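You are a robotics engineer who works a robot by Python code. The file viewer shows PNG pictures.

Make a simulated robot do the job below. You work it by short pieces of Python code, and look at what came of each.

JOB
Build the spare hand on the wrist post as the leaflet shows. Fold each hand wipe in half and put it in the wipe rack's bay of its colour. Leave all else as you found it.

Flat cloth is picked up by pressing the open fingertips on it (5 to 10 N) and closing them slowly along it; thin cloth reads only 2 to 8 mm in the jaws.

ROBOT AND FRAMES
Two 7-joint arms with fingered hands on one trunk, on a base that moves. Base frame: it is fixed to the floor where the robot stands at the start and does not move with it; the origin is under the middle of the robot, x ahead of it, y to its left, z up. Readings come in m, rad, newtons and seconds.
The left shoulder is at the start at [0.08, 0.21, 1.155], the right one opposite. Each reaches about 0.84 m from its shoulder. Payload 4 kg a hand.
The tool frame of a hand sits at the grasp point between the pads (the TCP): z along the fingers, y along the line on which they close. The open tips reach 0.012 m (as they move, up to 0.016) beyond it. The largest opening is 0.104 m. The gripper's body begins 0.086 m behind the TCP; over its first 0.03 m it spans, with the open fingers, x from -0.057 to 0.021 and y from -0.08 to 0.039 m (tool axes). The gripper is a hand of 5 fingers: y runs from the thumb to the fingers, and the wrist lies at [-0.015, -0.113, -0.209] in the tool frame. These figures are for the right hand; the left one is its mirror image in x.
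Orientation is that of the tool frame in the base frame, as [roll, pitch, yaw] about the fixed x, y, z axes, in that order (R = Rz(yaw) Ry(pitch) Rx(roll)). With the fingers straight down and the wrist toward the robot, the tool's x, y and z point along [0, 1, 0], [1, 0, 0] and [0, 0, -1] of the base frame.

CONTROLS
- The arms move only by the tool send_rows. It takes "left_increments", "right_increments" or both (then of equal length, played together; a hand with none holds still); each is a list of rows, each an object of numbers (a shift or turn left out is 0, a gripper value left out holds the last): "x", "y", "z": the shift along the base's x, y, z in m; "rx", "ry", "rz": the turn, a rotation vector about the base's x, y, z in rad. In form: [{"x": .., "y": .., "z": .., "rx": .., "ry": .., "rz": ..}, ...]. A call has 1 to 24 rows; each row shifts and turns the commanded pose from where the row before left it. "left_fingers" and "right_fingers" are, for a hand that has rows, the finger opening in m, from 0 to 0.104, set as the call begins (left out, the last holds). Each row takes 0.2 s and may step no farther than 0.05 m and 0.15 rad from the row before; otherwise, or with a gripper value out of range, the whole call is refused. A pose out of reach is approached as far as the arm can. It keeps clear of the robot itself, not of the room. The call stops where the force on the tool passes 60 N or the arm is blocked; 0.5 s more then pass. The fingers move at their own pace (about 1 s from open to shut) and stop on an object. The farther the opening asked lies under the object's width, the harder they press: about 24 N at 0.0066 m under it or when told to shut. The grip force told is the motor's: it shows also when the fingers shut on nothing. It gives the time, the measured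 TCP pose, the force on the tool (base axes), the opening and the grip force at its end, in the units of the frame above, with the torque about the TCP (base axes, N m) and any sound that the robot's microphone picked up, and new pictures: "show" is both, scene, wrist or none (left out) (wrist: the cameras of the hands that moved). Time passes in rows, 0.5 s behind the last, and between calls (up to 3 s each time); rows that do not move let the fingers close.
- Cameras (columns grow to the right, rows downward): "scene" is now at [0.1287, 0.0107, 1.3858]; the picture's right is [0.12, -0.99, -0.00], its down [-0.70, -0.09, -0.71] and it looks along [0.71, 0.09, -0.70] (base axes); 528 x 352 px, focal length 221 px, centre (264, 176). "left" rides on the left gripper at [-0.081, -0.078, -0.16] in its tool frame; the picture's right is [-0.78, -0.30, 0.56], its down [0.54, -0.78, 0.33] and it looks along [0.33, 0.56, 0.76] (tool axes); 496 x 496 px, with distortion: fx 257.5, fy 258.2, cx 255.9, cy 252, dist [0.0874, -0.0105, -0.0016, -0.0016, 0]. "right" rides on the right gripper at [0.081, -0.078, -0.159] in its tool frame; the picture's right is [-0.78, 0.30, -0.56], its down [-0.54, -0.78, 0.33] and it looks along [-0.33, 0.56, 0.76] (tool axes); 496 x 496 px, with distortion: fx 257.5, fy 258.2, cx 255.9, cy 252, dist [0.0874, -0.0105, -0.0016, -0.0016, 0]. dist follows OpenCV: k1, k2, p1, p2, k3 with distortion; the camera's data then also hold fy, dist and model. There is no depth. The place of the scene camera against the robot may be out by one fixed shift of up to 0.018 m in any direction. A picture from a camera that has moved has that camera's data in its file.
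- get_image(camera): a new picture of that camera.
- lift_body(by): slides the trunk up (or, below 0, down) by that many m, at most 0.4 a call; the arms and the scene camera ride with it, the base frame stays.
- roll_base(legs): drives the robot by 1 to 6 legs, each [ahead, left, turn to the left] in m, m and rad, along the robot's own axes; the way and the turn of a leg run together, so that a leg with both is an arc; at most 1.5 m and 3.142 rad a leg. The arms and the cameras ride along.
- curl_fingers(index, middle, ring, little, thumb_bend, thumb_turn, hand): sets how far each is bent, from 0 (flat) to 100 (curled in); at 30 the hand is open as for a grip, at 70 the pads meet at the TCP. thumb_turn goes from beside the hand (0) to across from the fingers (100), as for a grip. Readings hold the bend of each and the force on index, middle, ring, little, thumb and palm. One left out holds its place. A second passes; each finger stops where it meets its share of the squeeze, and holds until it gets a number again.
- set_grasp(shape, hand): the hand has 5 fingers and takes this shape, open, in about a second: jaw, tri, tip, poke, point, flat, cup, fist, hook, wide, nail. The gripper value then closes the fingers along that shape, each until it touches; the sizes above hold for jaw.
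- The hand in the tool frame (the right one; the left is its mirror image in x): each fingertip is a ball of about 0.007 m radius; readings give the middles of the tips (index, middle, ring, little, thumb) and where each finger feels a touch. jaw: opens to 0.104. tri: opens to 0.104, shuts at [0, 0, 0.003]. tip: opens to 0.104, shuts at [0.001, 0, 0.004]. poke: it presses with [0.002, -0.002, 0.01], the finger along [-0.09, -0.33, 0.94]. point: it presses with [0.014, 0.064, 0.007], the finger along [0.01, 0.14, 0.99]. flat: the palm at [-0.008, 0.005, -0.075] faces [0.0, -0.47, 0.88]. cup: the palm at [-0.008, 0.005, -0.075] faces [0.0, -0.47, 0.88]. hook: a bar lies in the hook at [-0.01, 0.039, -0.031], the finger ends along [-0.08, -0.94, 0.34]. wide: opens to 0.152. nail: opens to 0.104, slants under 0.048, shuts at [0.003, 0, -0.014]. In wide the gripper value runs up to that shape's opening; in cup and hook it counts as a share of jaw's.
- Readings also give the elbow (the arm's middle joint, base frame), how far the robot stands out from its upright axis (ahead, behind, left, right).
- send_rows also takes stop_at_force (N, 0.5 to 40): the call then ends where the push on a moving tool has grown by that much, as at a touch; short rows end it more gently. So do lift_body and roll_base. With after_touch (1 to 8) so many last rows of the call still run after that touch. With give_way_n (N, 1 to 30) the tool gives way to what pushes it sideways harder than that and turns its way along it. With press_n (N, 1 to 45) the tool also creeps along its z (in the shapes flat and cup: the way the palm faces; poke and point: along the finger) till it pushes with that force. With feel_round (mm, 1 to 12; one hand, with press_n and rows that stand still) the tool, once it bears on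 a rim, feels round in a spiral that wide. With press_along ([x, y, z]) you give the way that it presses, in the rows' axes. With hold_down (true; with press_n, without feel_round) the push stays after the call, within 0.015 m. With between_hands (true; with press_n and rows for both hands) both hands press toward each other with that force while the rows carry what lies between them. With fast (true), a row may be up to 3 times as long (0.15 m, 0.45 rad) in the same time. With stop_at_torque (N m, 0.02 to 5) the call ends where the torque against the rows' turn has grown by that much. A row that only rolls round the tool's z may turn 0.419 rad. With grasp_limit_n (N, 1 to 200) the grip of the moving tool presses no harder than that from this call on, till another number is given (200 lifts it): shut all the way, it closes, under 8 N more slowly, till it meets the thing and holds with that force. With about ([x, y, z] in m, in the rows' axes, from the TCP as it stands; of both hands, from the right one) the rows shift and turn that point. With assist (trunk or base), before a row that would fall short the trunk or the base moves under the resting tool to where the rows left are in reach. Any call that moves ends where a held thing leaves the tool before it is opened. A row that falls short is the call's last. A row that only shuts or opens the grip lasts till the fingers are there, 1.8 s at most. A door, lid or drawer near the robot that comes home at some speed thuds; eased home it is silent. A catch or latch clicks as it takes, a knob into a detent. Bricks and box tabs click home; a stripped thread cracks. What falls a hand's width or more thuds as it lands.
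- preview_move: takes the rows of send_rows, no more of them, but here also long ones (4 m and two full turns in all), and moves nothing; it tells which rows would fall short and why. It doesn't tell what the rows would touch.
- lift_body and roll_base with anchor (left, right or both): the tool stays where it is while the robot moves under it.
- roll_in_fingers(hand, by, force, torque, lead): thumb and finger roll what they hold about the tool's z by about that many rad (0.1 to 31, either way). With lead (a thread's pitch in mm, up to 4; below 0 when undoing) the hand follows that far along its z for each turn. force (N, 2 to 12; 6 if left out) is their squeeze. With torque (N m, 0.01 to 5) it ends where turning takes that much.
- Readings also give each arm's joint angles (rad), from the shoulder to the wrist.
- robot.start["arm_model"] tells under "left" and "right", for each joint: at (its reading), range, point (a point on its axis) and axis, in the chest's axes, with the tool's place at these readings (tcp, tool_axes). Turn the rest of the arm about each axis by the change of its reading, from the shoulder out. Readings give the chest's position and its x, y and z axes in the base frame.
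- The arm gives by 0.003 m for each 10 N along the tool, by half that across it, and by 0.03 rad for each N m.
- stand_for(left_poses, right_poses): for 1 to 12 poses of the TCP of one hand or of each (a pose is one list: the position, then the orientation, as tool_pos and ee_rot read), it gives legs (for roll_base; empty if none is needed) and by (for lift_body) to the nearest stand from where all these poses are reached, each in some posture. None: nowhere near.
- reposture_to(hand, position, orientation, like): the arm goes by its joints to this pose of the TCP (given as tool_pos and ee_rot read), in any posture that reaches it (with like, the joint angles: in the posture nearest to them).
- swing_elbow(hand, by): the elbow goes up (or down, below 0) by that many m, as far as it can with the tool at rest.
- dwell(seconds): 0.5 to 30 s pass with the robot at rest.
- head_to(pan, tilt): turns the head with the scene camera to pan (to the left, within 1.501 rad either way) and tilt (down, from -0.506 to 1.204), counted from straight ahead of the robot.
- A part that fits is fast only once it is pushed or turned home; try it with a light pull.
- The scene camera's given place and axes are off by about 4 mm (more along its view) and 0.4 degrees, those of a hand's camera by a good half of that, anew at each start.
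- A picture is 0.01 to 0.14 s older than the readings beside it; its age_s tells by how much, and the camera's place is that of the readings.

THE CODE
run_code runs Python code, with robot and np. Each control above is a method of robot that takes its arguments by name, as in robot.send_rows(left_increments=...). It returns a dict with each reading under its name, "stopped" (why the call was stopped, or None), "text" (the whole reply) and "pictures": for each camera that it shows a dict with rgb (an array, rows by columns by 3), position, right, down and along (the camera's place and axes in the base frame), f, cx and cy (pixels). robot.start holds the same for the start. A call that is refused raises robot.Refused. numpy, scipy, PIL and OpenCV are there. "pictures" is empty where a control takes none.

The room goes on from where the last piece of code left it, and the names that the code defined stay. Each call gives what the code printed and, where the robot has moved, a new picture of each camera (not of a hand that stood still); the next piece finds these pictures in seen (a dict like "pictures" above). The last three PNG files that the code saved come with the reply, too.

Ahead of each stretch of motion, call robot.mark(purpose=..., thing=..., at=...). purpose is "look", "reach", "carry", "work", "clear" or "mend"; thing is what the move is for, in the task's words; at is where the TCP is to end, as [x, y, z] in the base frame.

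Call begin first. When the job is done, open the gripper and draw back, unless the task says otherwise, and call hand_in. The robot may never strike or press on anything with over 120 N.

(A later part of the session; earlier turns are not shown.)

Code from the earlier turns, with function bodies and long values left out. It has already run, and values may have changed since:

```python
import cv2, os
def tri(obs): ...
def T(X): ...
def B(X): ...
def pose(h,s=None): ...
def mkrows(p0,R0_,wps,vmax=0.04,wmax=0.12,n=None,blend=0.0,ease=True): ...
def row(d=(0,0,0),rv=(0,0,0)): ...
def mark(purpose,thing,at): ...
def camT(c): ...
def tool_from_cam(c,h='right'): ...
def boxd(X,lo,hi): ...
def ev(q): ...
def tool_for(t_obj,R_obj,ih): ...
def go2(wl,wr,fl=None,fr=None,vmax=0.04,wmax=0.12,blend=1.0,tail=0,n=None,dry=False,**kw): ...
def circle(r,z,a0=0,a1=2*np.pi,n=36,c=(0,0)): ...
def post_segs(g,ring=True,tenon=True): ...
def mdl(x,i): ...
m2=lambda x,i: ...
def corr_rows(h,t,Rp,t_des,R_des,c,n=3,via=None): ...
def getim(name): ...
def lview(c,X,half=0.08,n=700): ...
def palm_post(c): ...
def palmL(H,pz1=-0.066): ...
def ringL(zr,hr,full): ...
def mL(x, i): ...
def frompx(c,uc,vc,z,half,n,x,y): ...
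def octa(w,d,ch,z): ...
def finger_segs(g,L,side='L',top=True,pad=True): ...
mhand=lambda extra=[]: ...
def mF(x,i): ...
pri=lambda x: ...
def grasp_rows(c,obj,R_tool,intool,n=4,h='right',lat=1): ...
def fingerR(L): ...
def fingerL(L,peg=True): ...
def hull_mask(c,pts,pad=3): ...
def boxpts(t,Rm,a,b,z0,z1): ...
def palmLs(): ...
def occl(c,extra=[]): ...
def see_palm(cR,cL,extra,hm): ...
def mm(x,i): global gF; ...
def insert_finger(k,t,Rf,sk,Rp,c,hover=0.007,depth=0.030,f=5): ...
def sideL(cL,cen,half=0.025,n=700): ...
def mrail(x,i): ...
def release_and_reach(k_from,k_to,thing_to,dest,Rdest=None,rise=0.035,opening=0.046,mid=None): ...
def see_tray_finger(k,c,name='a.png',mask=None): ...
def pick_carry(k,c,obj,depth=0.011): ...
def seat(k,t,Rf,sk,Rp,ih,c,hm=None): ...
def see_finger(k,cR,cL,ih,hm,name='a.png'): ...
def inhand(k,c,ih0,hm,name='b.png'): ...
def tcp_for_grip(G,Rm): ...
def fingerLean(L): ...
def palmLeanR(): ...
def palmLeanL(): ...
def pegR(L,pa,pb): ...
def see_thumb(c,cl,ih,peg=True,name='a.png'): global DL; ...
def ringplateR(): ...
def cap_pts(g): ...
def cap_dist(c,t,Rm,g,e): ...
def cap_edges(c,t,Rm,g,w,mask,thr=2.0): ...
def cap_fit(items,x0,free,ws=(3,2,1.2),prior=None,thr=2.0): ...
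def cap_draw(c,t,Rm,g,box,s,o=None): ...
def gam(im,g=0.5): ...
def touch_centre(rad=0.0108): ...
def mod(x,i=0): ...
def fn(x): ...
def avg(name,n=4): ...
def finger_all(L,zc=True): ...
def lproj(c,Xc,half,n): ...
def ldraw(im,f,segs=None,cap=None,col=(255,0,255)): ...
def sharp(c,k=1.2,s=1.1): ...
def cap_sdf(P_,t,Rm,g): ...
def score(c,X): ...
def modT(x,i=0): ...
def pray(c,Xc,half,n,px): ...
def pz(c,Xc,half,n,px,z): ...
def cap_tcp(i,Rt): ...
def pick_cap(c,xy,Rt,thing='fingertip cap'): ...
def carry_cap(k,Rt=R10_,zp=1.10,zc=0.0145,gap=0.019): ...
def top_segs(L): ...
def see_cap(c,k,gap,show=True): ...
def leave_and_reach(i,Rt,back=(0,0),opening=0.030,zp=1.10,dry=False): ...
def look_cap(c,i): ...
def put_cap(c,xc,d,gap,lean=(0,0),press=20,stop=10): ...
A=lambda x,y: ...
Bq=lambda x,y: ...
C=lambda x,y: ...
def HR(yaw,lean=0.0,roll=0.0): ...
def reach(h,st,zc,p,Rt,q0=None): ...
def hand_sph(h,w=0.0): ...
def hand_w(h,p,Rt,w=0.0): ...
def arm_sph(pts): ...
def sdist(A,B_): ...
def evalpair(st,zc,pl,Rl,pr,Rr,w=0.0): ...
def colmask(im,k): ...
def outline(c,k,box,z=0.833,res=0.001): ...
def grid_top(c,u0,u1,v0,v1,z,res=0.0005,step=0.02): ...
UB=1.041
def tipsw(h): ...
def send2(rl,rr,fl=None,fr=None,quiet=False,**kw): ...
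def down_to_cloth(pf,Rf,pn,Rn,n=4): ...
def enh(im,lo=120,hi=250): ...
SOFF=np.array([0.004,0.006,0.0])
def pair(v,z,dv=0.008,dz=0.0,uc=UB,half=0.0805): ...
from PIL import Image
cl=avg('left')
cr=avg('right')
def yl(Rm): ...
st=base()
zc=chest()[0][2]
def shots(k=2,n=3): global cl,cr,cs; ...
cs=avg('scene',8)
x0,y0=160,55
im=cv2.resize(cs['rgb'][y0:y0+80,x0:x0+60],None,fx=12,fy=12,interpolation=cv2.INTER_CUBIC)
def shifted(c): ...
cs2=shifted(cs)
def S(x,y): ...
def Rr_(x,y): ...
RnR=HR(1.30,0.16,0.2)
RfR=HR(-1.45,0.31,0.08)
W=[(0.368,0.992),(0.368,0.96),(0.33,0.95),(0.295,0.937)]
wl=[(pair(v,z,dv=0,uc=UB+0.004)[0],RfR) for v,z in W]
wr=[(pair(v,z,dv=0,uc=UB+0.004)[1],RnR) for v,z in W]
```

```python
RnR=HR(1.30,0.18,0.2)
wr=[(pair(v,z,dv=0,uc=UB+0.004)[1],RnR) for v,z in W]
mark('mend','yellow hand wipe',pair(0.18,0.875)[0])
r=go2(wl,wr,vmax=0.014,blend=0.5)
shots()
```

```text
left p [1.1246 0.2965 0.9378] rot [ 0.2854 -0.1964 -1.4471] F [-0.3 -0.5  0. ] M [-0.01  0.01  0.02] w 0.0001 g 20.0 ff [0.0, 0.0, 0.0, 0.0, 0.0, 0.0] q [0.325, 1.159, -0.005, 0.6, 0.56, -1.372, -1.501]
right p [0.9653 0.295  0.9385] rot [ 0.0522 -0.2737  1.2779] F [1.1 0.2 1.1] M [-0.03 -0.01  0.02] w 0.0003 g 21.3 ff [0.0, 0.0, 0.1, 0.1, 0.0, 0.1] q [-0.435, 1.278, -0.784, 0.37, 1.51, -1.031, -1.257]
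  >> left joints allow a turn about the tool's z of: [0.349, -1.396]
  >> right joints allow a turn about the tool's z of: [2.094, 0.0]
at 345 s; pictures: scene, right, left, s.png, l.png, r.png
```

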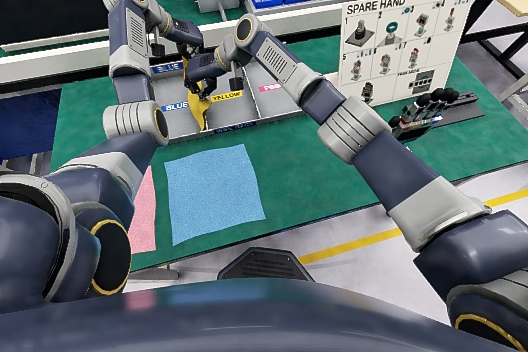

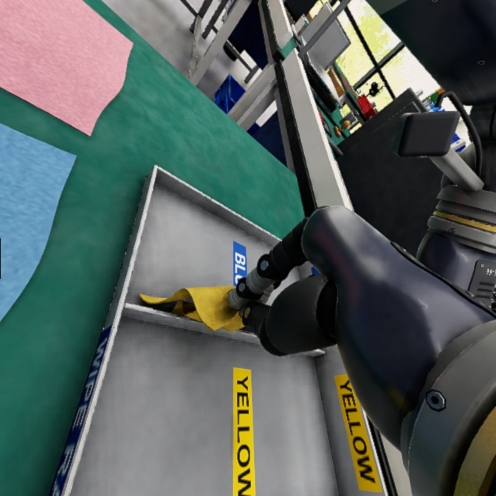

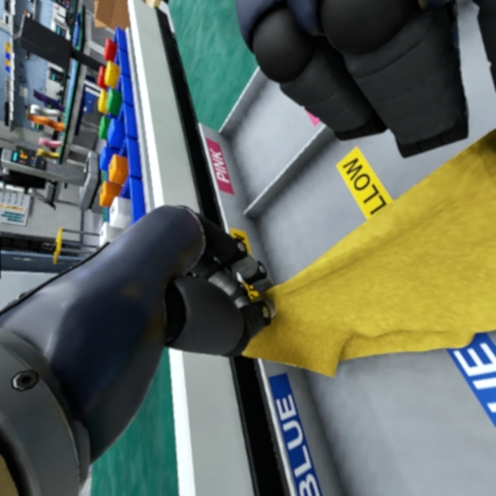

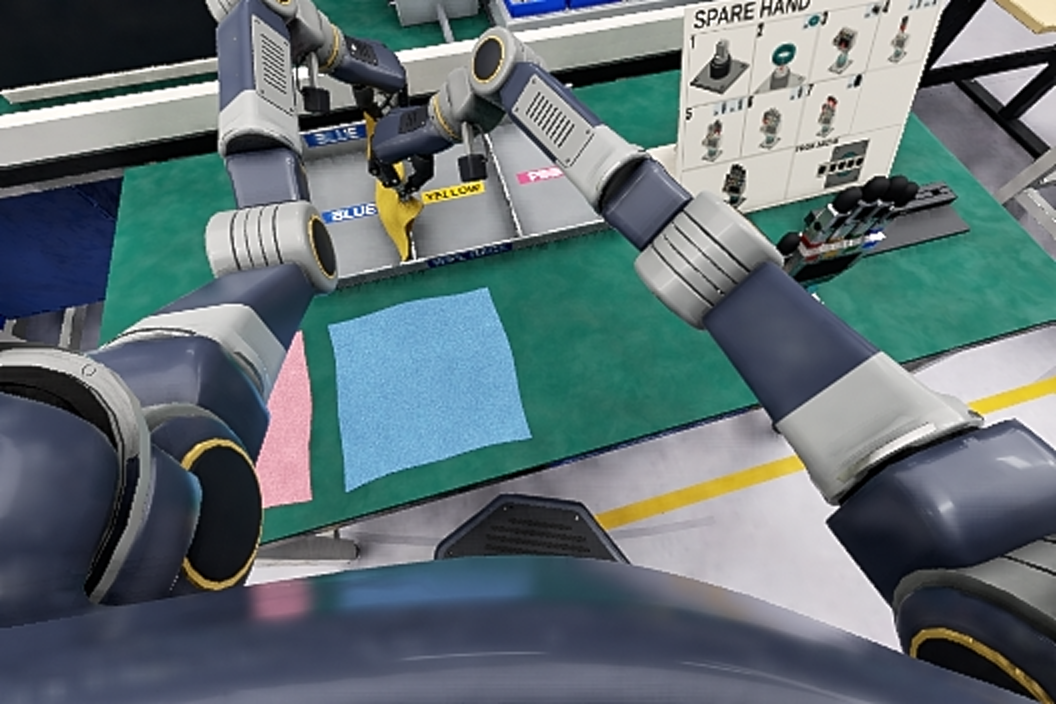

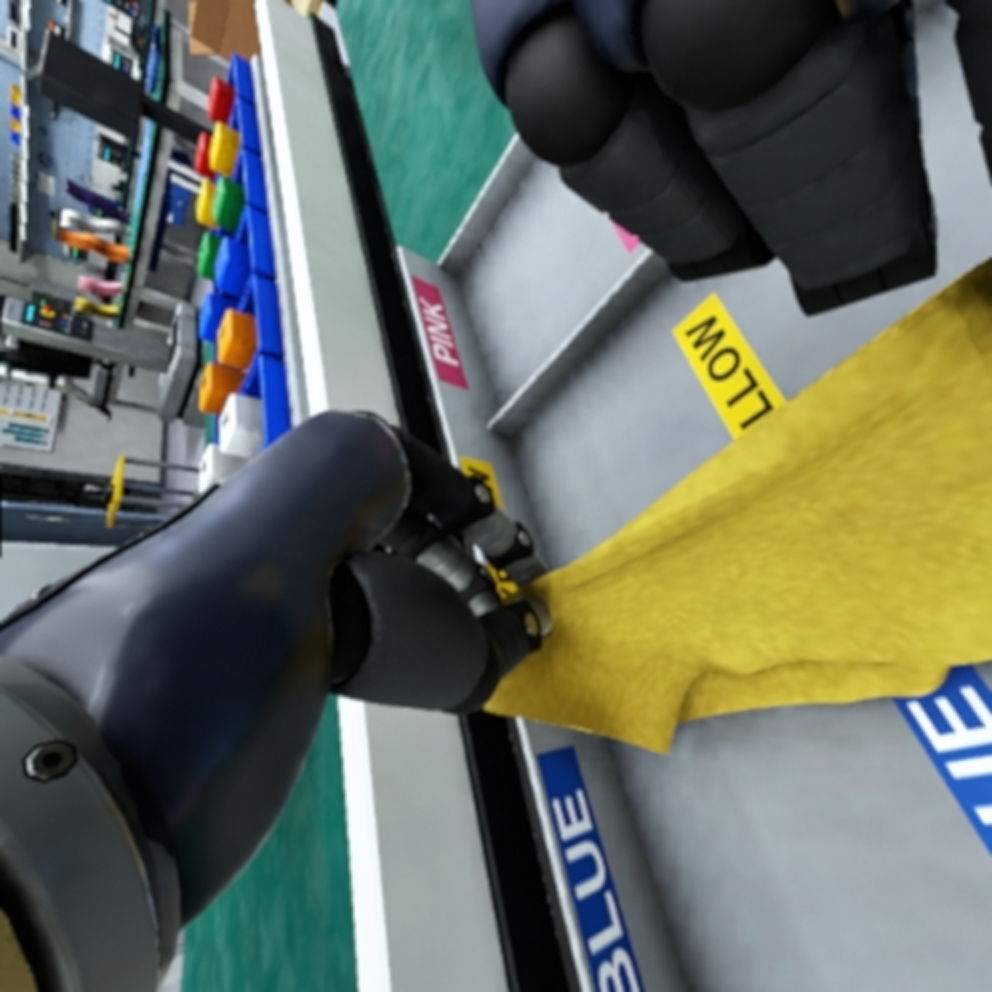

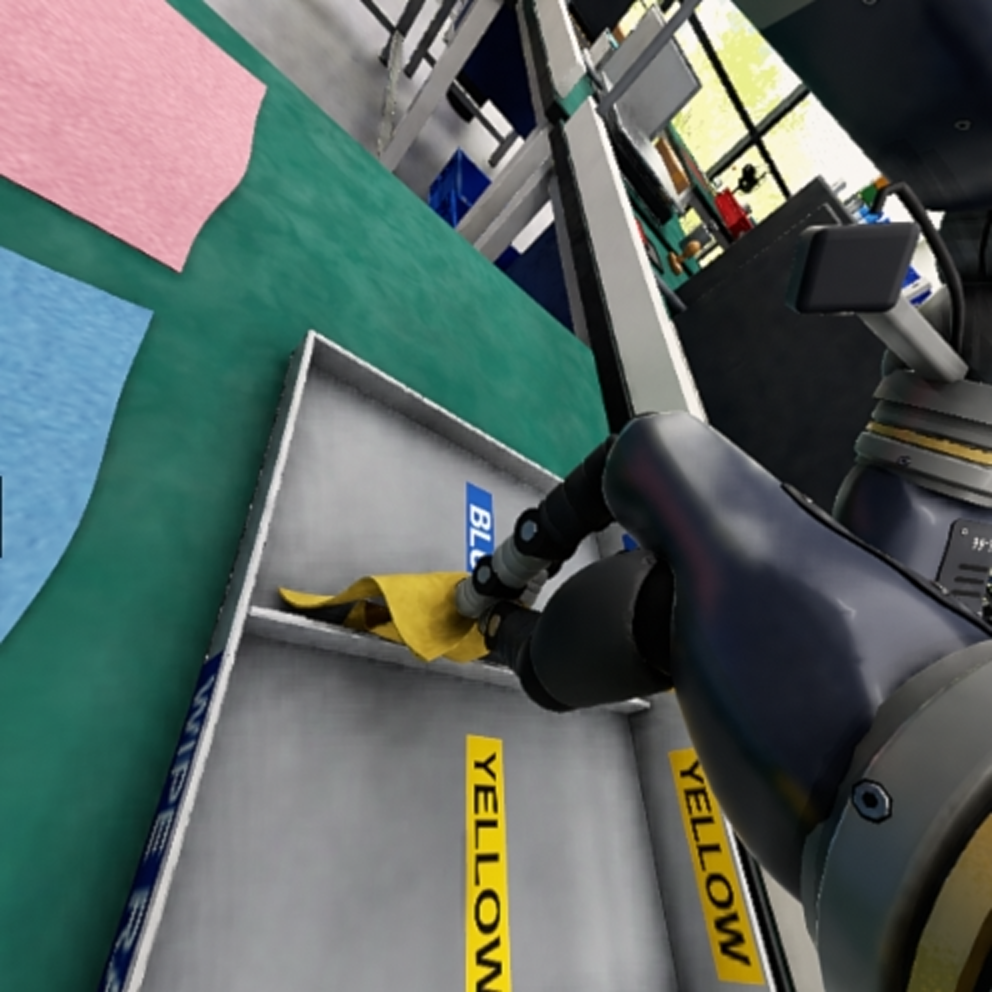

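```python
W=[(0.262,0.917),(0.228,0.898)]
wl=[(pair(v,z,dv=0,uc=UB+0.004)[0],RfR) for v,z in W];wr=[(pair(v,z,dv=0,uc=UB+0.004)[1],RnR) for v,z in W]
r=go2(wl,wr,vmax=0.014,blend=0.5)
shots()
```

```text
left p [1.126  0.2287 0.8979] rot [ 0.294  -0.1921 -1.4502] F [-2.8  0.9  0.9] M [-0.01  0.03  0.  ] w 0.0001 g 19.6 ff [0.0, 0.1, 0.0, 0.1, 0.0, 0.0] q [0.206, 1.164, -0.019, 0.457, 0.541, -1.187, -1.466]
right p [0.9633 0.2279 0.8955] rot [ 0.0604 -0.2795  1.2766] F [ 1.9 -0.4 -0.8] M [-0.02  0.02 -0.01] w 0.0003 g 21.6 ff [0.1, 0.0, 0.0, 0.0, 0.0, 0.0] q [-0.316, 1.189, -0.737, 0.384, 1.52, -1.073, -1.408]
  >> left joints allow a turn about the tool's z of: [0.175, -1.396]
  >> right joints allow a turn about the tool's z of: [2.443, -0.175]
at 347 s; pictures: scene, right, left, s.png, l.png, r.png
```

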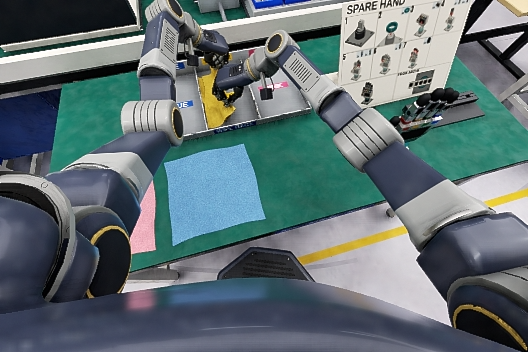

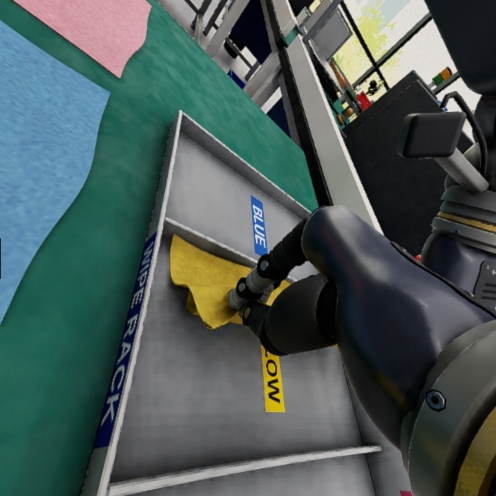

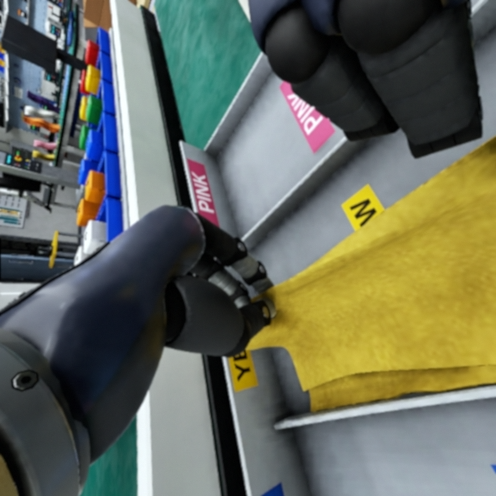

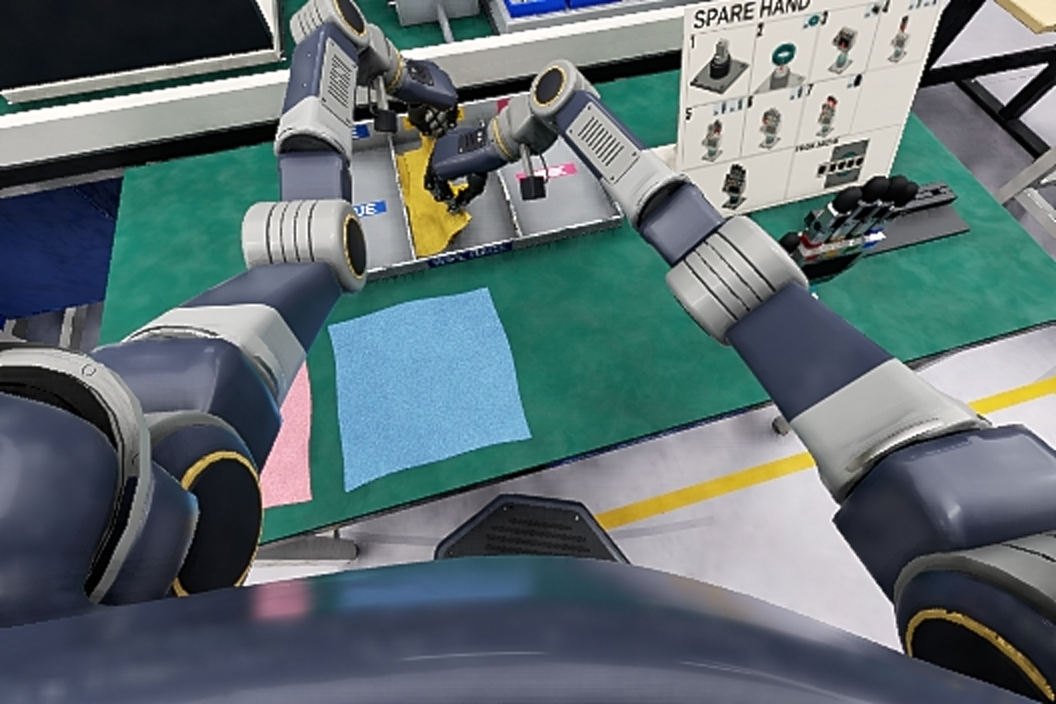

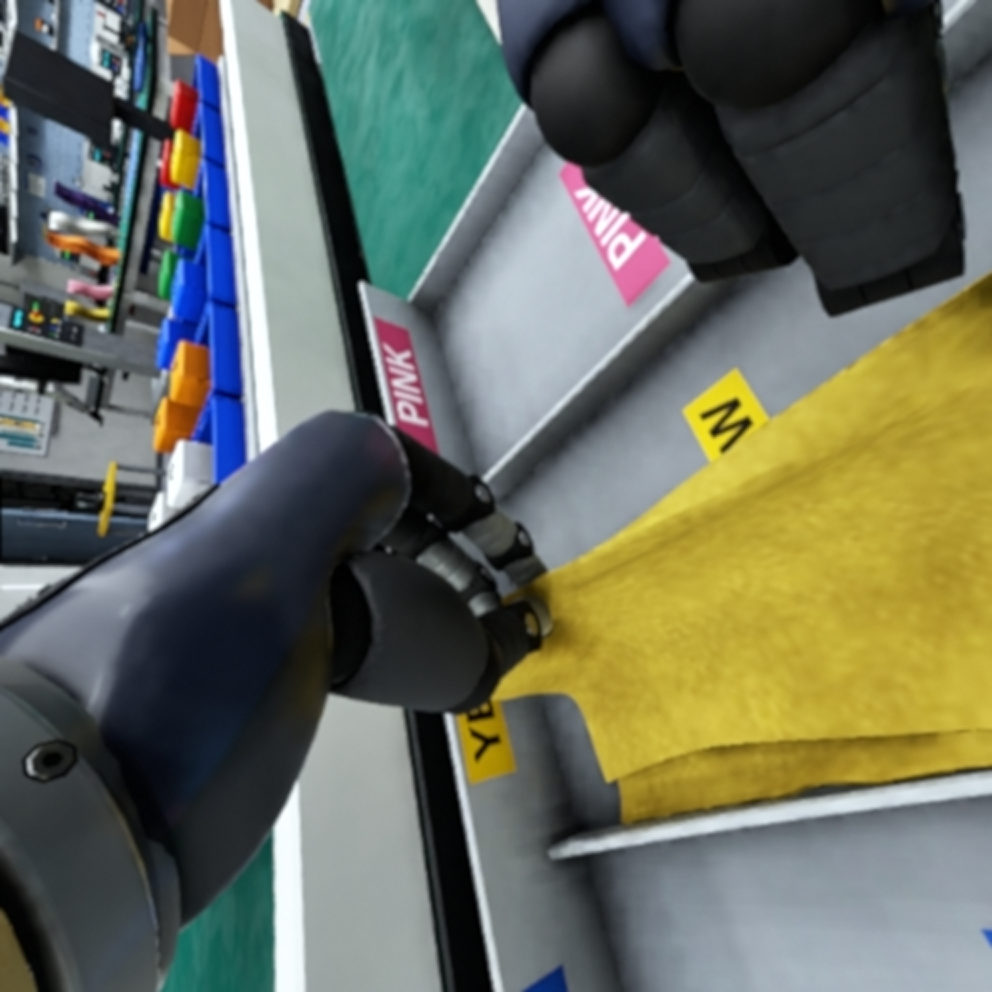

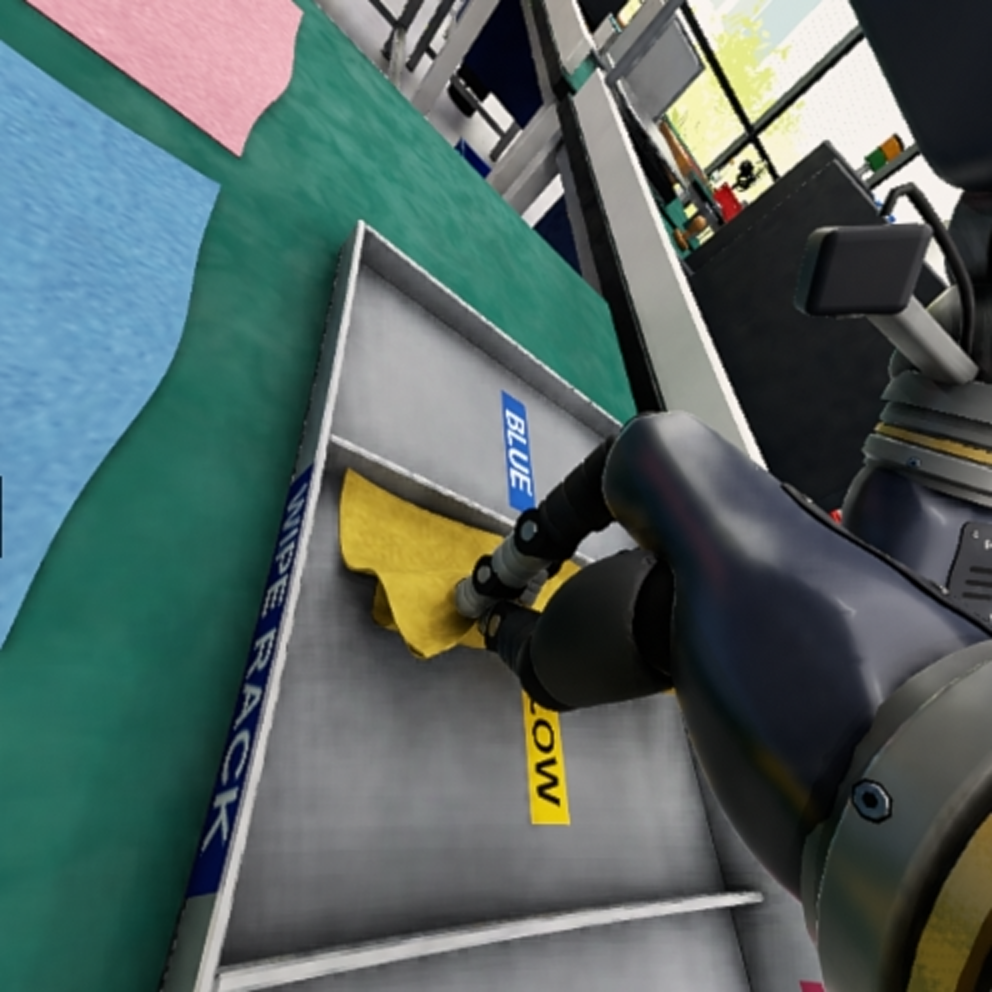

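```python
cs=avg('scene',8);cr=avg('right',6)
ims=[grid_top(c,0.88,1.20,0.12,0.33,0.838,res=0.0005) for c in (shifted(cs),cl,cr)]
Image.fromarray(np.concatenate(ims,1)).save('t.png')
def gm(im,g=0.6): return (255*(im/255.)**g).astype(np.uint8)
Image.fromarray(gm(cv2.resize(cr['rgb'][220:345,155:280],None,fx=8,fy=8,interpolation=cv2.INTER_CUBIC))).save('r.png')
Image.fromarray(cv2.resize(cs['rgb'][55:140,185:270],None,fx=10,fy=10,interpolation=cv2.INTER_CUBIC)).save('s.png')
```

```text
at 347 s; pictures: t.png, r.png, s.png
```

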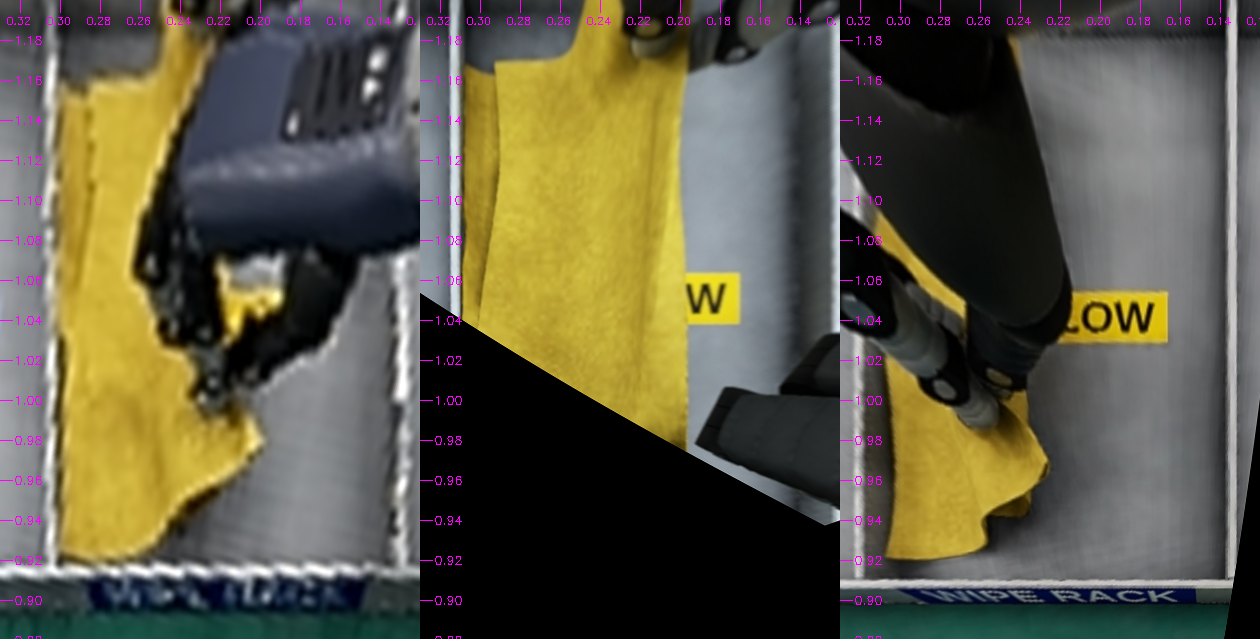

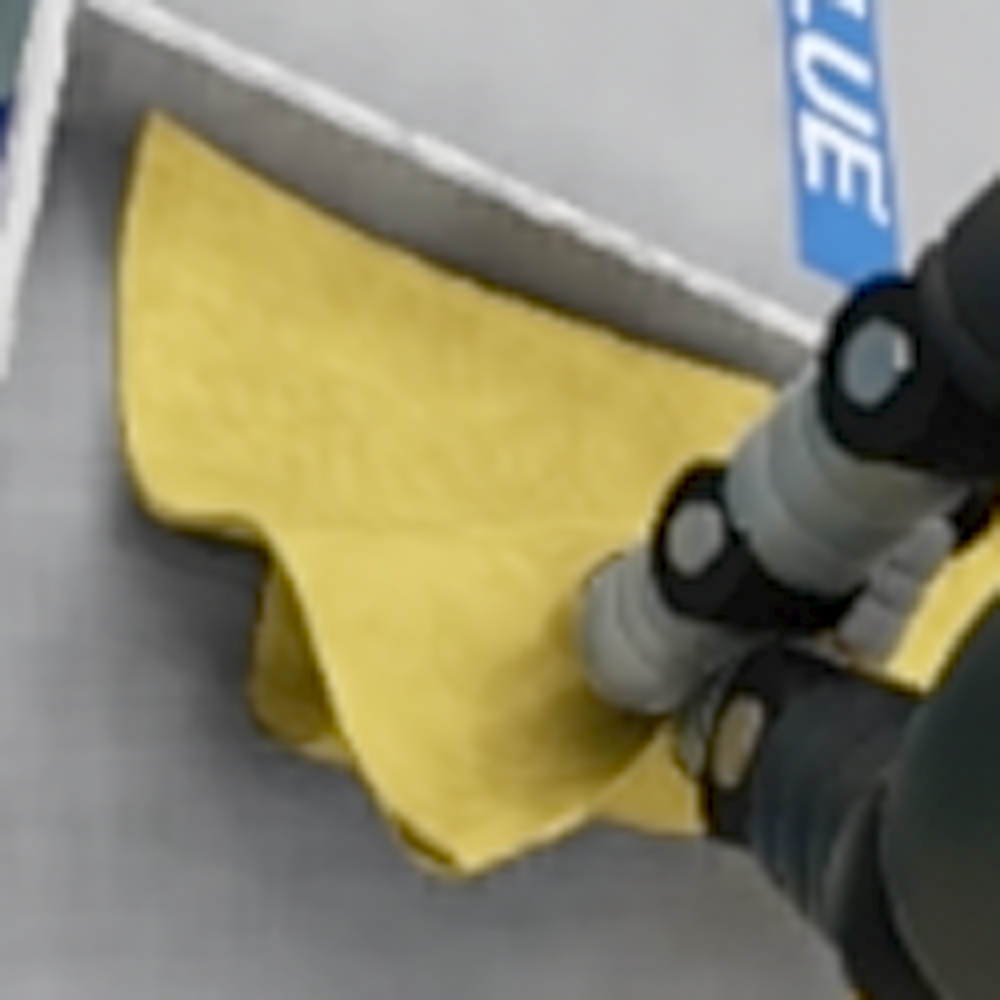

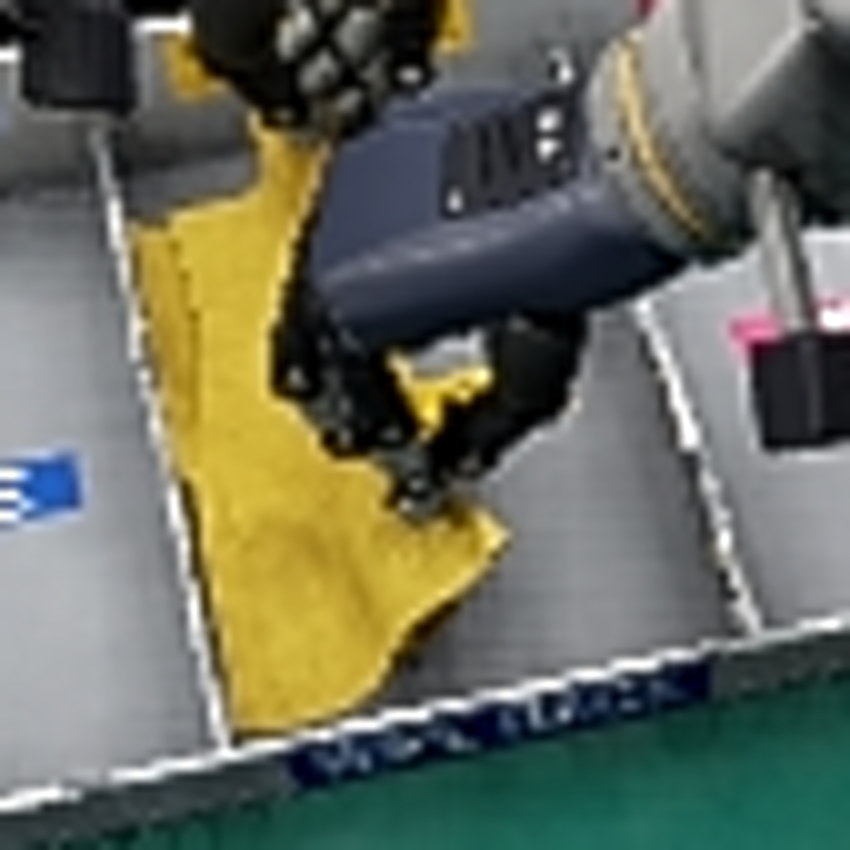

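```python
def wallclr(H,vw,ztop=0.861):
    dv=np.maximum(np.abs(H[:,1]-vw)-0.002,0);dz=np.maximum(H[:,2]-ztop,0)
    return float((np.hypot(dv,dz)-H[:,3]).min())
for (v,z) in [(0.19,0.882),(0.18,0.862),(0.176,0.862),(0.18,0.856)]:
  for ro in (0.0,0.2):
    pf,pn=pair(v,z,dv=0.0,uc=UB+0.003)
    for w in (0.0,0.025):
        print(v,z,ro,w,'L %.3f R %.3f'%(wallclr(hand_w('left',pf,HR(-1.45,0.32,ro*0.4),w),0.135),wallclr(hand_w('right',pn,HR(1.3,0.18,ro),w),0.135)),evalpair(st,zc,pf,HR(-1.45,0.32,ro*0.4),pn,HR(1.3,0.18,ro))[0])
```

```text
0.19 0.882 0.0 0.0 L 0.032 R 0.036 eL 0.000 dL 0.589 eR 0.000 dR 0.583 | hands 0.024 arms 0.024 obst 0.141
0.19 0.882 0.0 0.025 L 0.026 R 0.029 eL 0.000 dL 0.589 eR 0.000 dR 0.583 | hands 0.024 arms 0.024 obst 0.141
0.19 0.882 0.2 0.0 L 0.031 R 0.031 eL 0.000 dL 0.591 eR 0.000 dR 0.589 | hands 0.030 arms 0.030 obst 0.106
0.19 0.882 0.2 0.025 L 0.023 R 0.023 eL 0.000 dL 0.591 eR 0.000 dR 0.589 | hands 0.030 arms 0.030 obst 0.106
0.18 0.862 0.0 0.0 L 0.013 R 0.015 eL 0.000 dL 0.596 eR 0.000 dR 0.588 | hands 0.024 arms 0.024 obst 0.133
0.18 0.862 0.0 0.025 L 0.004 R 0.008 eL 0.000 dL 0.596 eR 0.000 dR 0.588 | hands 0.024 arms 0.024 obst 0.133
0.18 0.862 0.2 0.0 L 0.011 R 0.010 eL 0.000 dL 0.598 eR 0.000 dR 0.595 | hands 0.030 arms 0.030 obst 0.095
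0.18 0.862 0.2 0.025 L 0.001 R 0.001 eL 0.000 dL 0.598 eR 0.000 dR 0.595 | hands 0.030 arms 0.030 obst 0.095
0.176 0.862 0.0 0.0 L 0.009 R 0.012 eL 0.000 dL 0.597 eR 0.000 dR 0.588 | hands 0.024 arms 0.024 obst 0.129
0.176 0.862 0.0 0.025 L 0.001 R 0.006 eL 0.000 dL 0.597 eR 0.000 dR 0.588 | hands 0.024 arms 0.024 obst 0.129
0.176 0.862 0.2 0.0 L 0.008 R 0.007 eL 0.000 dL 0.599 eR 0.000 dR 0.595 | hands 0.030 arms 0.030 obst 0.091
0.176 0.862 0.2 0.025 L -0.001 R -0.001 eL 0.000 dL 0.599 eR 0.000 dR 0.595 | hands 0.030 arms 0.030 obst 0.091
0.18 0.856 0.0 0.0 L 0.011 R 0.012 eL 0.000 dL 0.597 eR 0.000 dR 0.589 | hands 0.024 arms 0.024 obst 0.133
0.18 0.856 0.0 0.025 L 0.000 R 0.003 eL 0.000 dL 0.597 eR 0.000 dR 0.589 | hands 0.024 arms 0.024 obst 0.133
0.18 0.856 0.2 0.0 L 0.010 R 0.007 eL 0.000 dL 0.599 eR 0.000 dR 0.597 | hands 0.030 arms 0.030 obst 0.094
0.18 0.856 0.2 0.025 L -0.001 R -0.002 eL 0.000 dL 0.599 eR 0.000 dR 0.597 | hands 0.030 arms 0.030 obst 0.094
at 347 s; pictures: none, as the robot has not moved
```

```python
RfE=HR(-1.45,0.32,0.06);RnE=HR(1.3,0.18,0.14)
W=[(0.194,0.882),(0.185,0.866)]
wl=[(pair(v,z,dv=0,uc=UB+0.003)[0],RfE) for v,z in W];wr=[(pair(v,z,dv=0,uc=UB+0.003)[1],RnE) for v,z in W]
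mark('carry','yellow hand wipe',wl[-1][0])
r=go2(wl,wr,vmax=0.014,blend=0.5,tail=1)
cs=avg('scene',6);cr=avg('right',4);cl=avg('left',3)
ims=[grid_top(c,0.88,1.20,0.12,0.33,0.838,res=0.0005) for c in (shifted(cs),cl,cr)]
Image.fromarray(np.concatenate(ims,1)).save('t.png')
Image.fromarray(gm(cv2.resize(cr['rgb'][180:345,135:300],None,fx=6,fy=6,interpolation=cv2.INTER_CUBIC))).save('r.png')
```

```text
left p [1.1253 0.1841 0.8669] rot [ 0.28   -0.2169 -1.4452] F [-0.9  0.1 -0.7] M [0.01 0.04 0.03] w 0.0001 g 19.8 ff [0.1, 0.2, 0.0, 0.0, 0.1, 0.1] q [0.133, 1.196, -0.003, 0.281, 0.56, -1.021, -1.496]
right p [0.9647 0.1862 0.8666] rot [-0.0002 -0.2536  1.2784] F [ 0.4  0.4 -0.7] M [-0.01 -0.01  0.03] w 0.0003 g 21.9 ff [0.1, 0.1, 0.0, 0.0, 0.0, 0.1] q [-0.274, 1.166, -0.735, 0.346, 1.491, -1.075, -1.497]
  >> left joints allow a turn about the tool's z of: [0.0, -1.222]
  >> right joints allow a turn about the tool's z of: [2.443, 0.0]
at 349 s; pictures: scene, right, left, t.png, r.png
```

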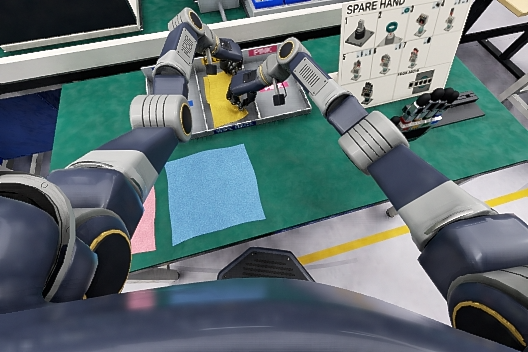

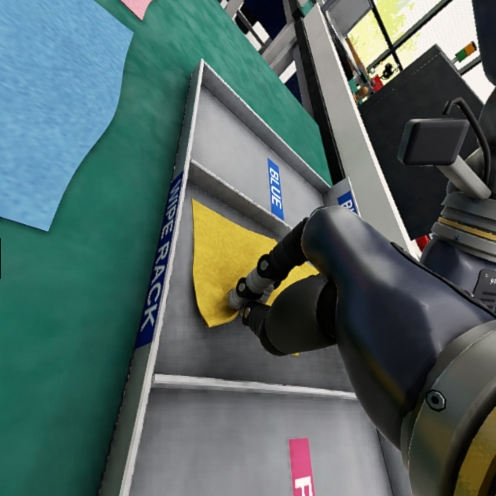

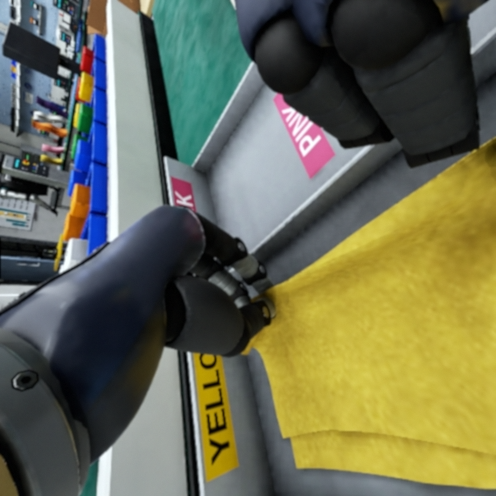

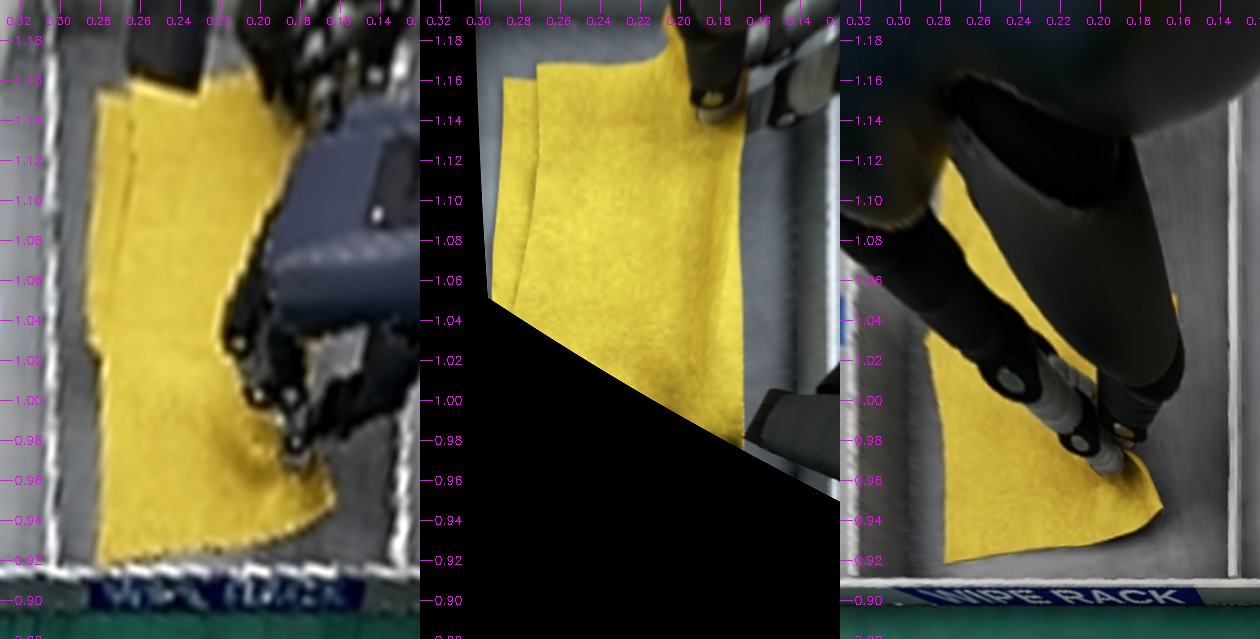

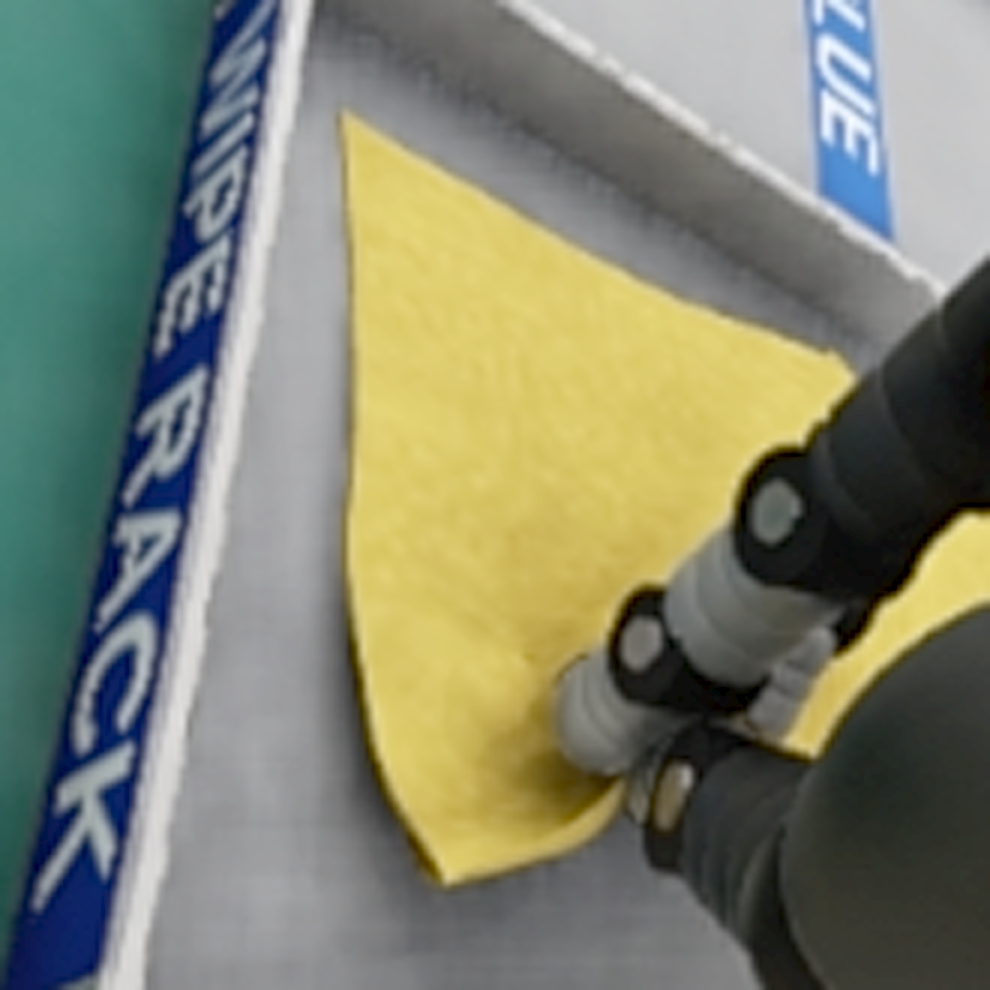

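```python
pl,Rl=pose('left');pr,Rr=pose('right')
mark('clear','yellow hand wipe',pl+[-0.02,0.01,0.085])
rl=[row(),row()]+mkrows(pl,Rl,[(pl+[0,0.002,0.03],None),(pl+[-0.02,0.01,0.085],None)],vmax=0.018,blend=1.0)
rr=[row(),row()]+mkrows(pr,Rr,[(pr+[0,0.002,0.03],None),(pr+[-0.02,0.01,0.085],None)],vmax=0.018,blend=1.0)
print(len(rl),len(rr))
r=send2(rl,rr,0.026,0.026)
cs=avg('scene',6);cr=avg('right',4);cl=avg('left',3)
ims=[grid_top(c,0.88,1.20,0.12,0.33,0.838,res=0.0005) for c in (shifted(cs),cl,cr)]
Image.fromarray(np.concatenate(ims,1)).save('t.png')
Image.fromarray(cv2.resize(cr['rgb'],None,fx=2,fy=2,interpolation=cv2.INTER_CUBIC)).save('r.png')
Image.fromarray(cv2.resize(cl['rgb'],None,fx=2,fy=2,interpolation=cv2.INTER_CUBIC)).save('l.png')
```

```text
8 8
left p [1.1029 0.1933 0.9518] rot [ 0.2839 -0.2173 -1.4436] F [-0.  -0.2 -0.4] M [ 0.01 -0.03 -0.01] w 0.0273 g 0.1 ff [0.0, 0.0, 0.0, 0.1, 0.0, 0.0] q [0.15, 1.134, -0.031, 0.689, 0.513, -1.319, -1.307]
right p [0.9423 0.1934 0.951 ] rot [-0.0022 -0.2563  1.2776] F [-0.3 -0.8  0. ] M [ 0.01 -0.    0.  ] w 0.0264 g 0.1 ff [0.1, 0.0, 0.0, 0.0, 0.1, 0.0] q [-0.134, 1.178, -0.838, 0.742, 1.436, -1.169, -1.159]
  >> left joints allow a turn about the tool's z of: [0.349, -1.222]
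  >> right joints allow a turn about the tool's z of: [2.618, -0.349]
at 351 s; pictures: scene, right, left, t.png, r.png, l.png
```

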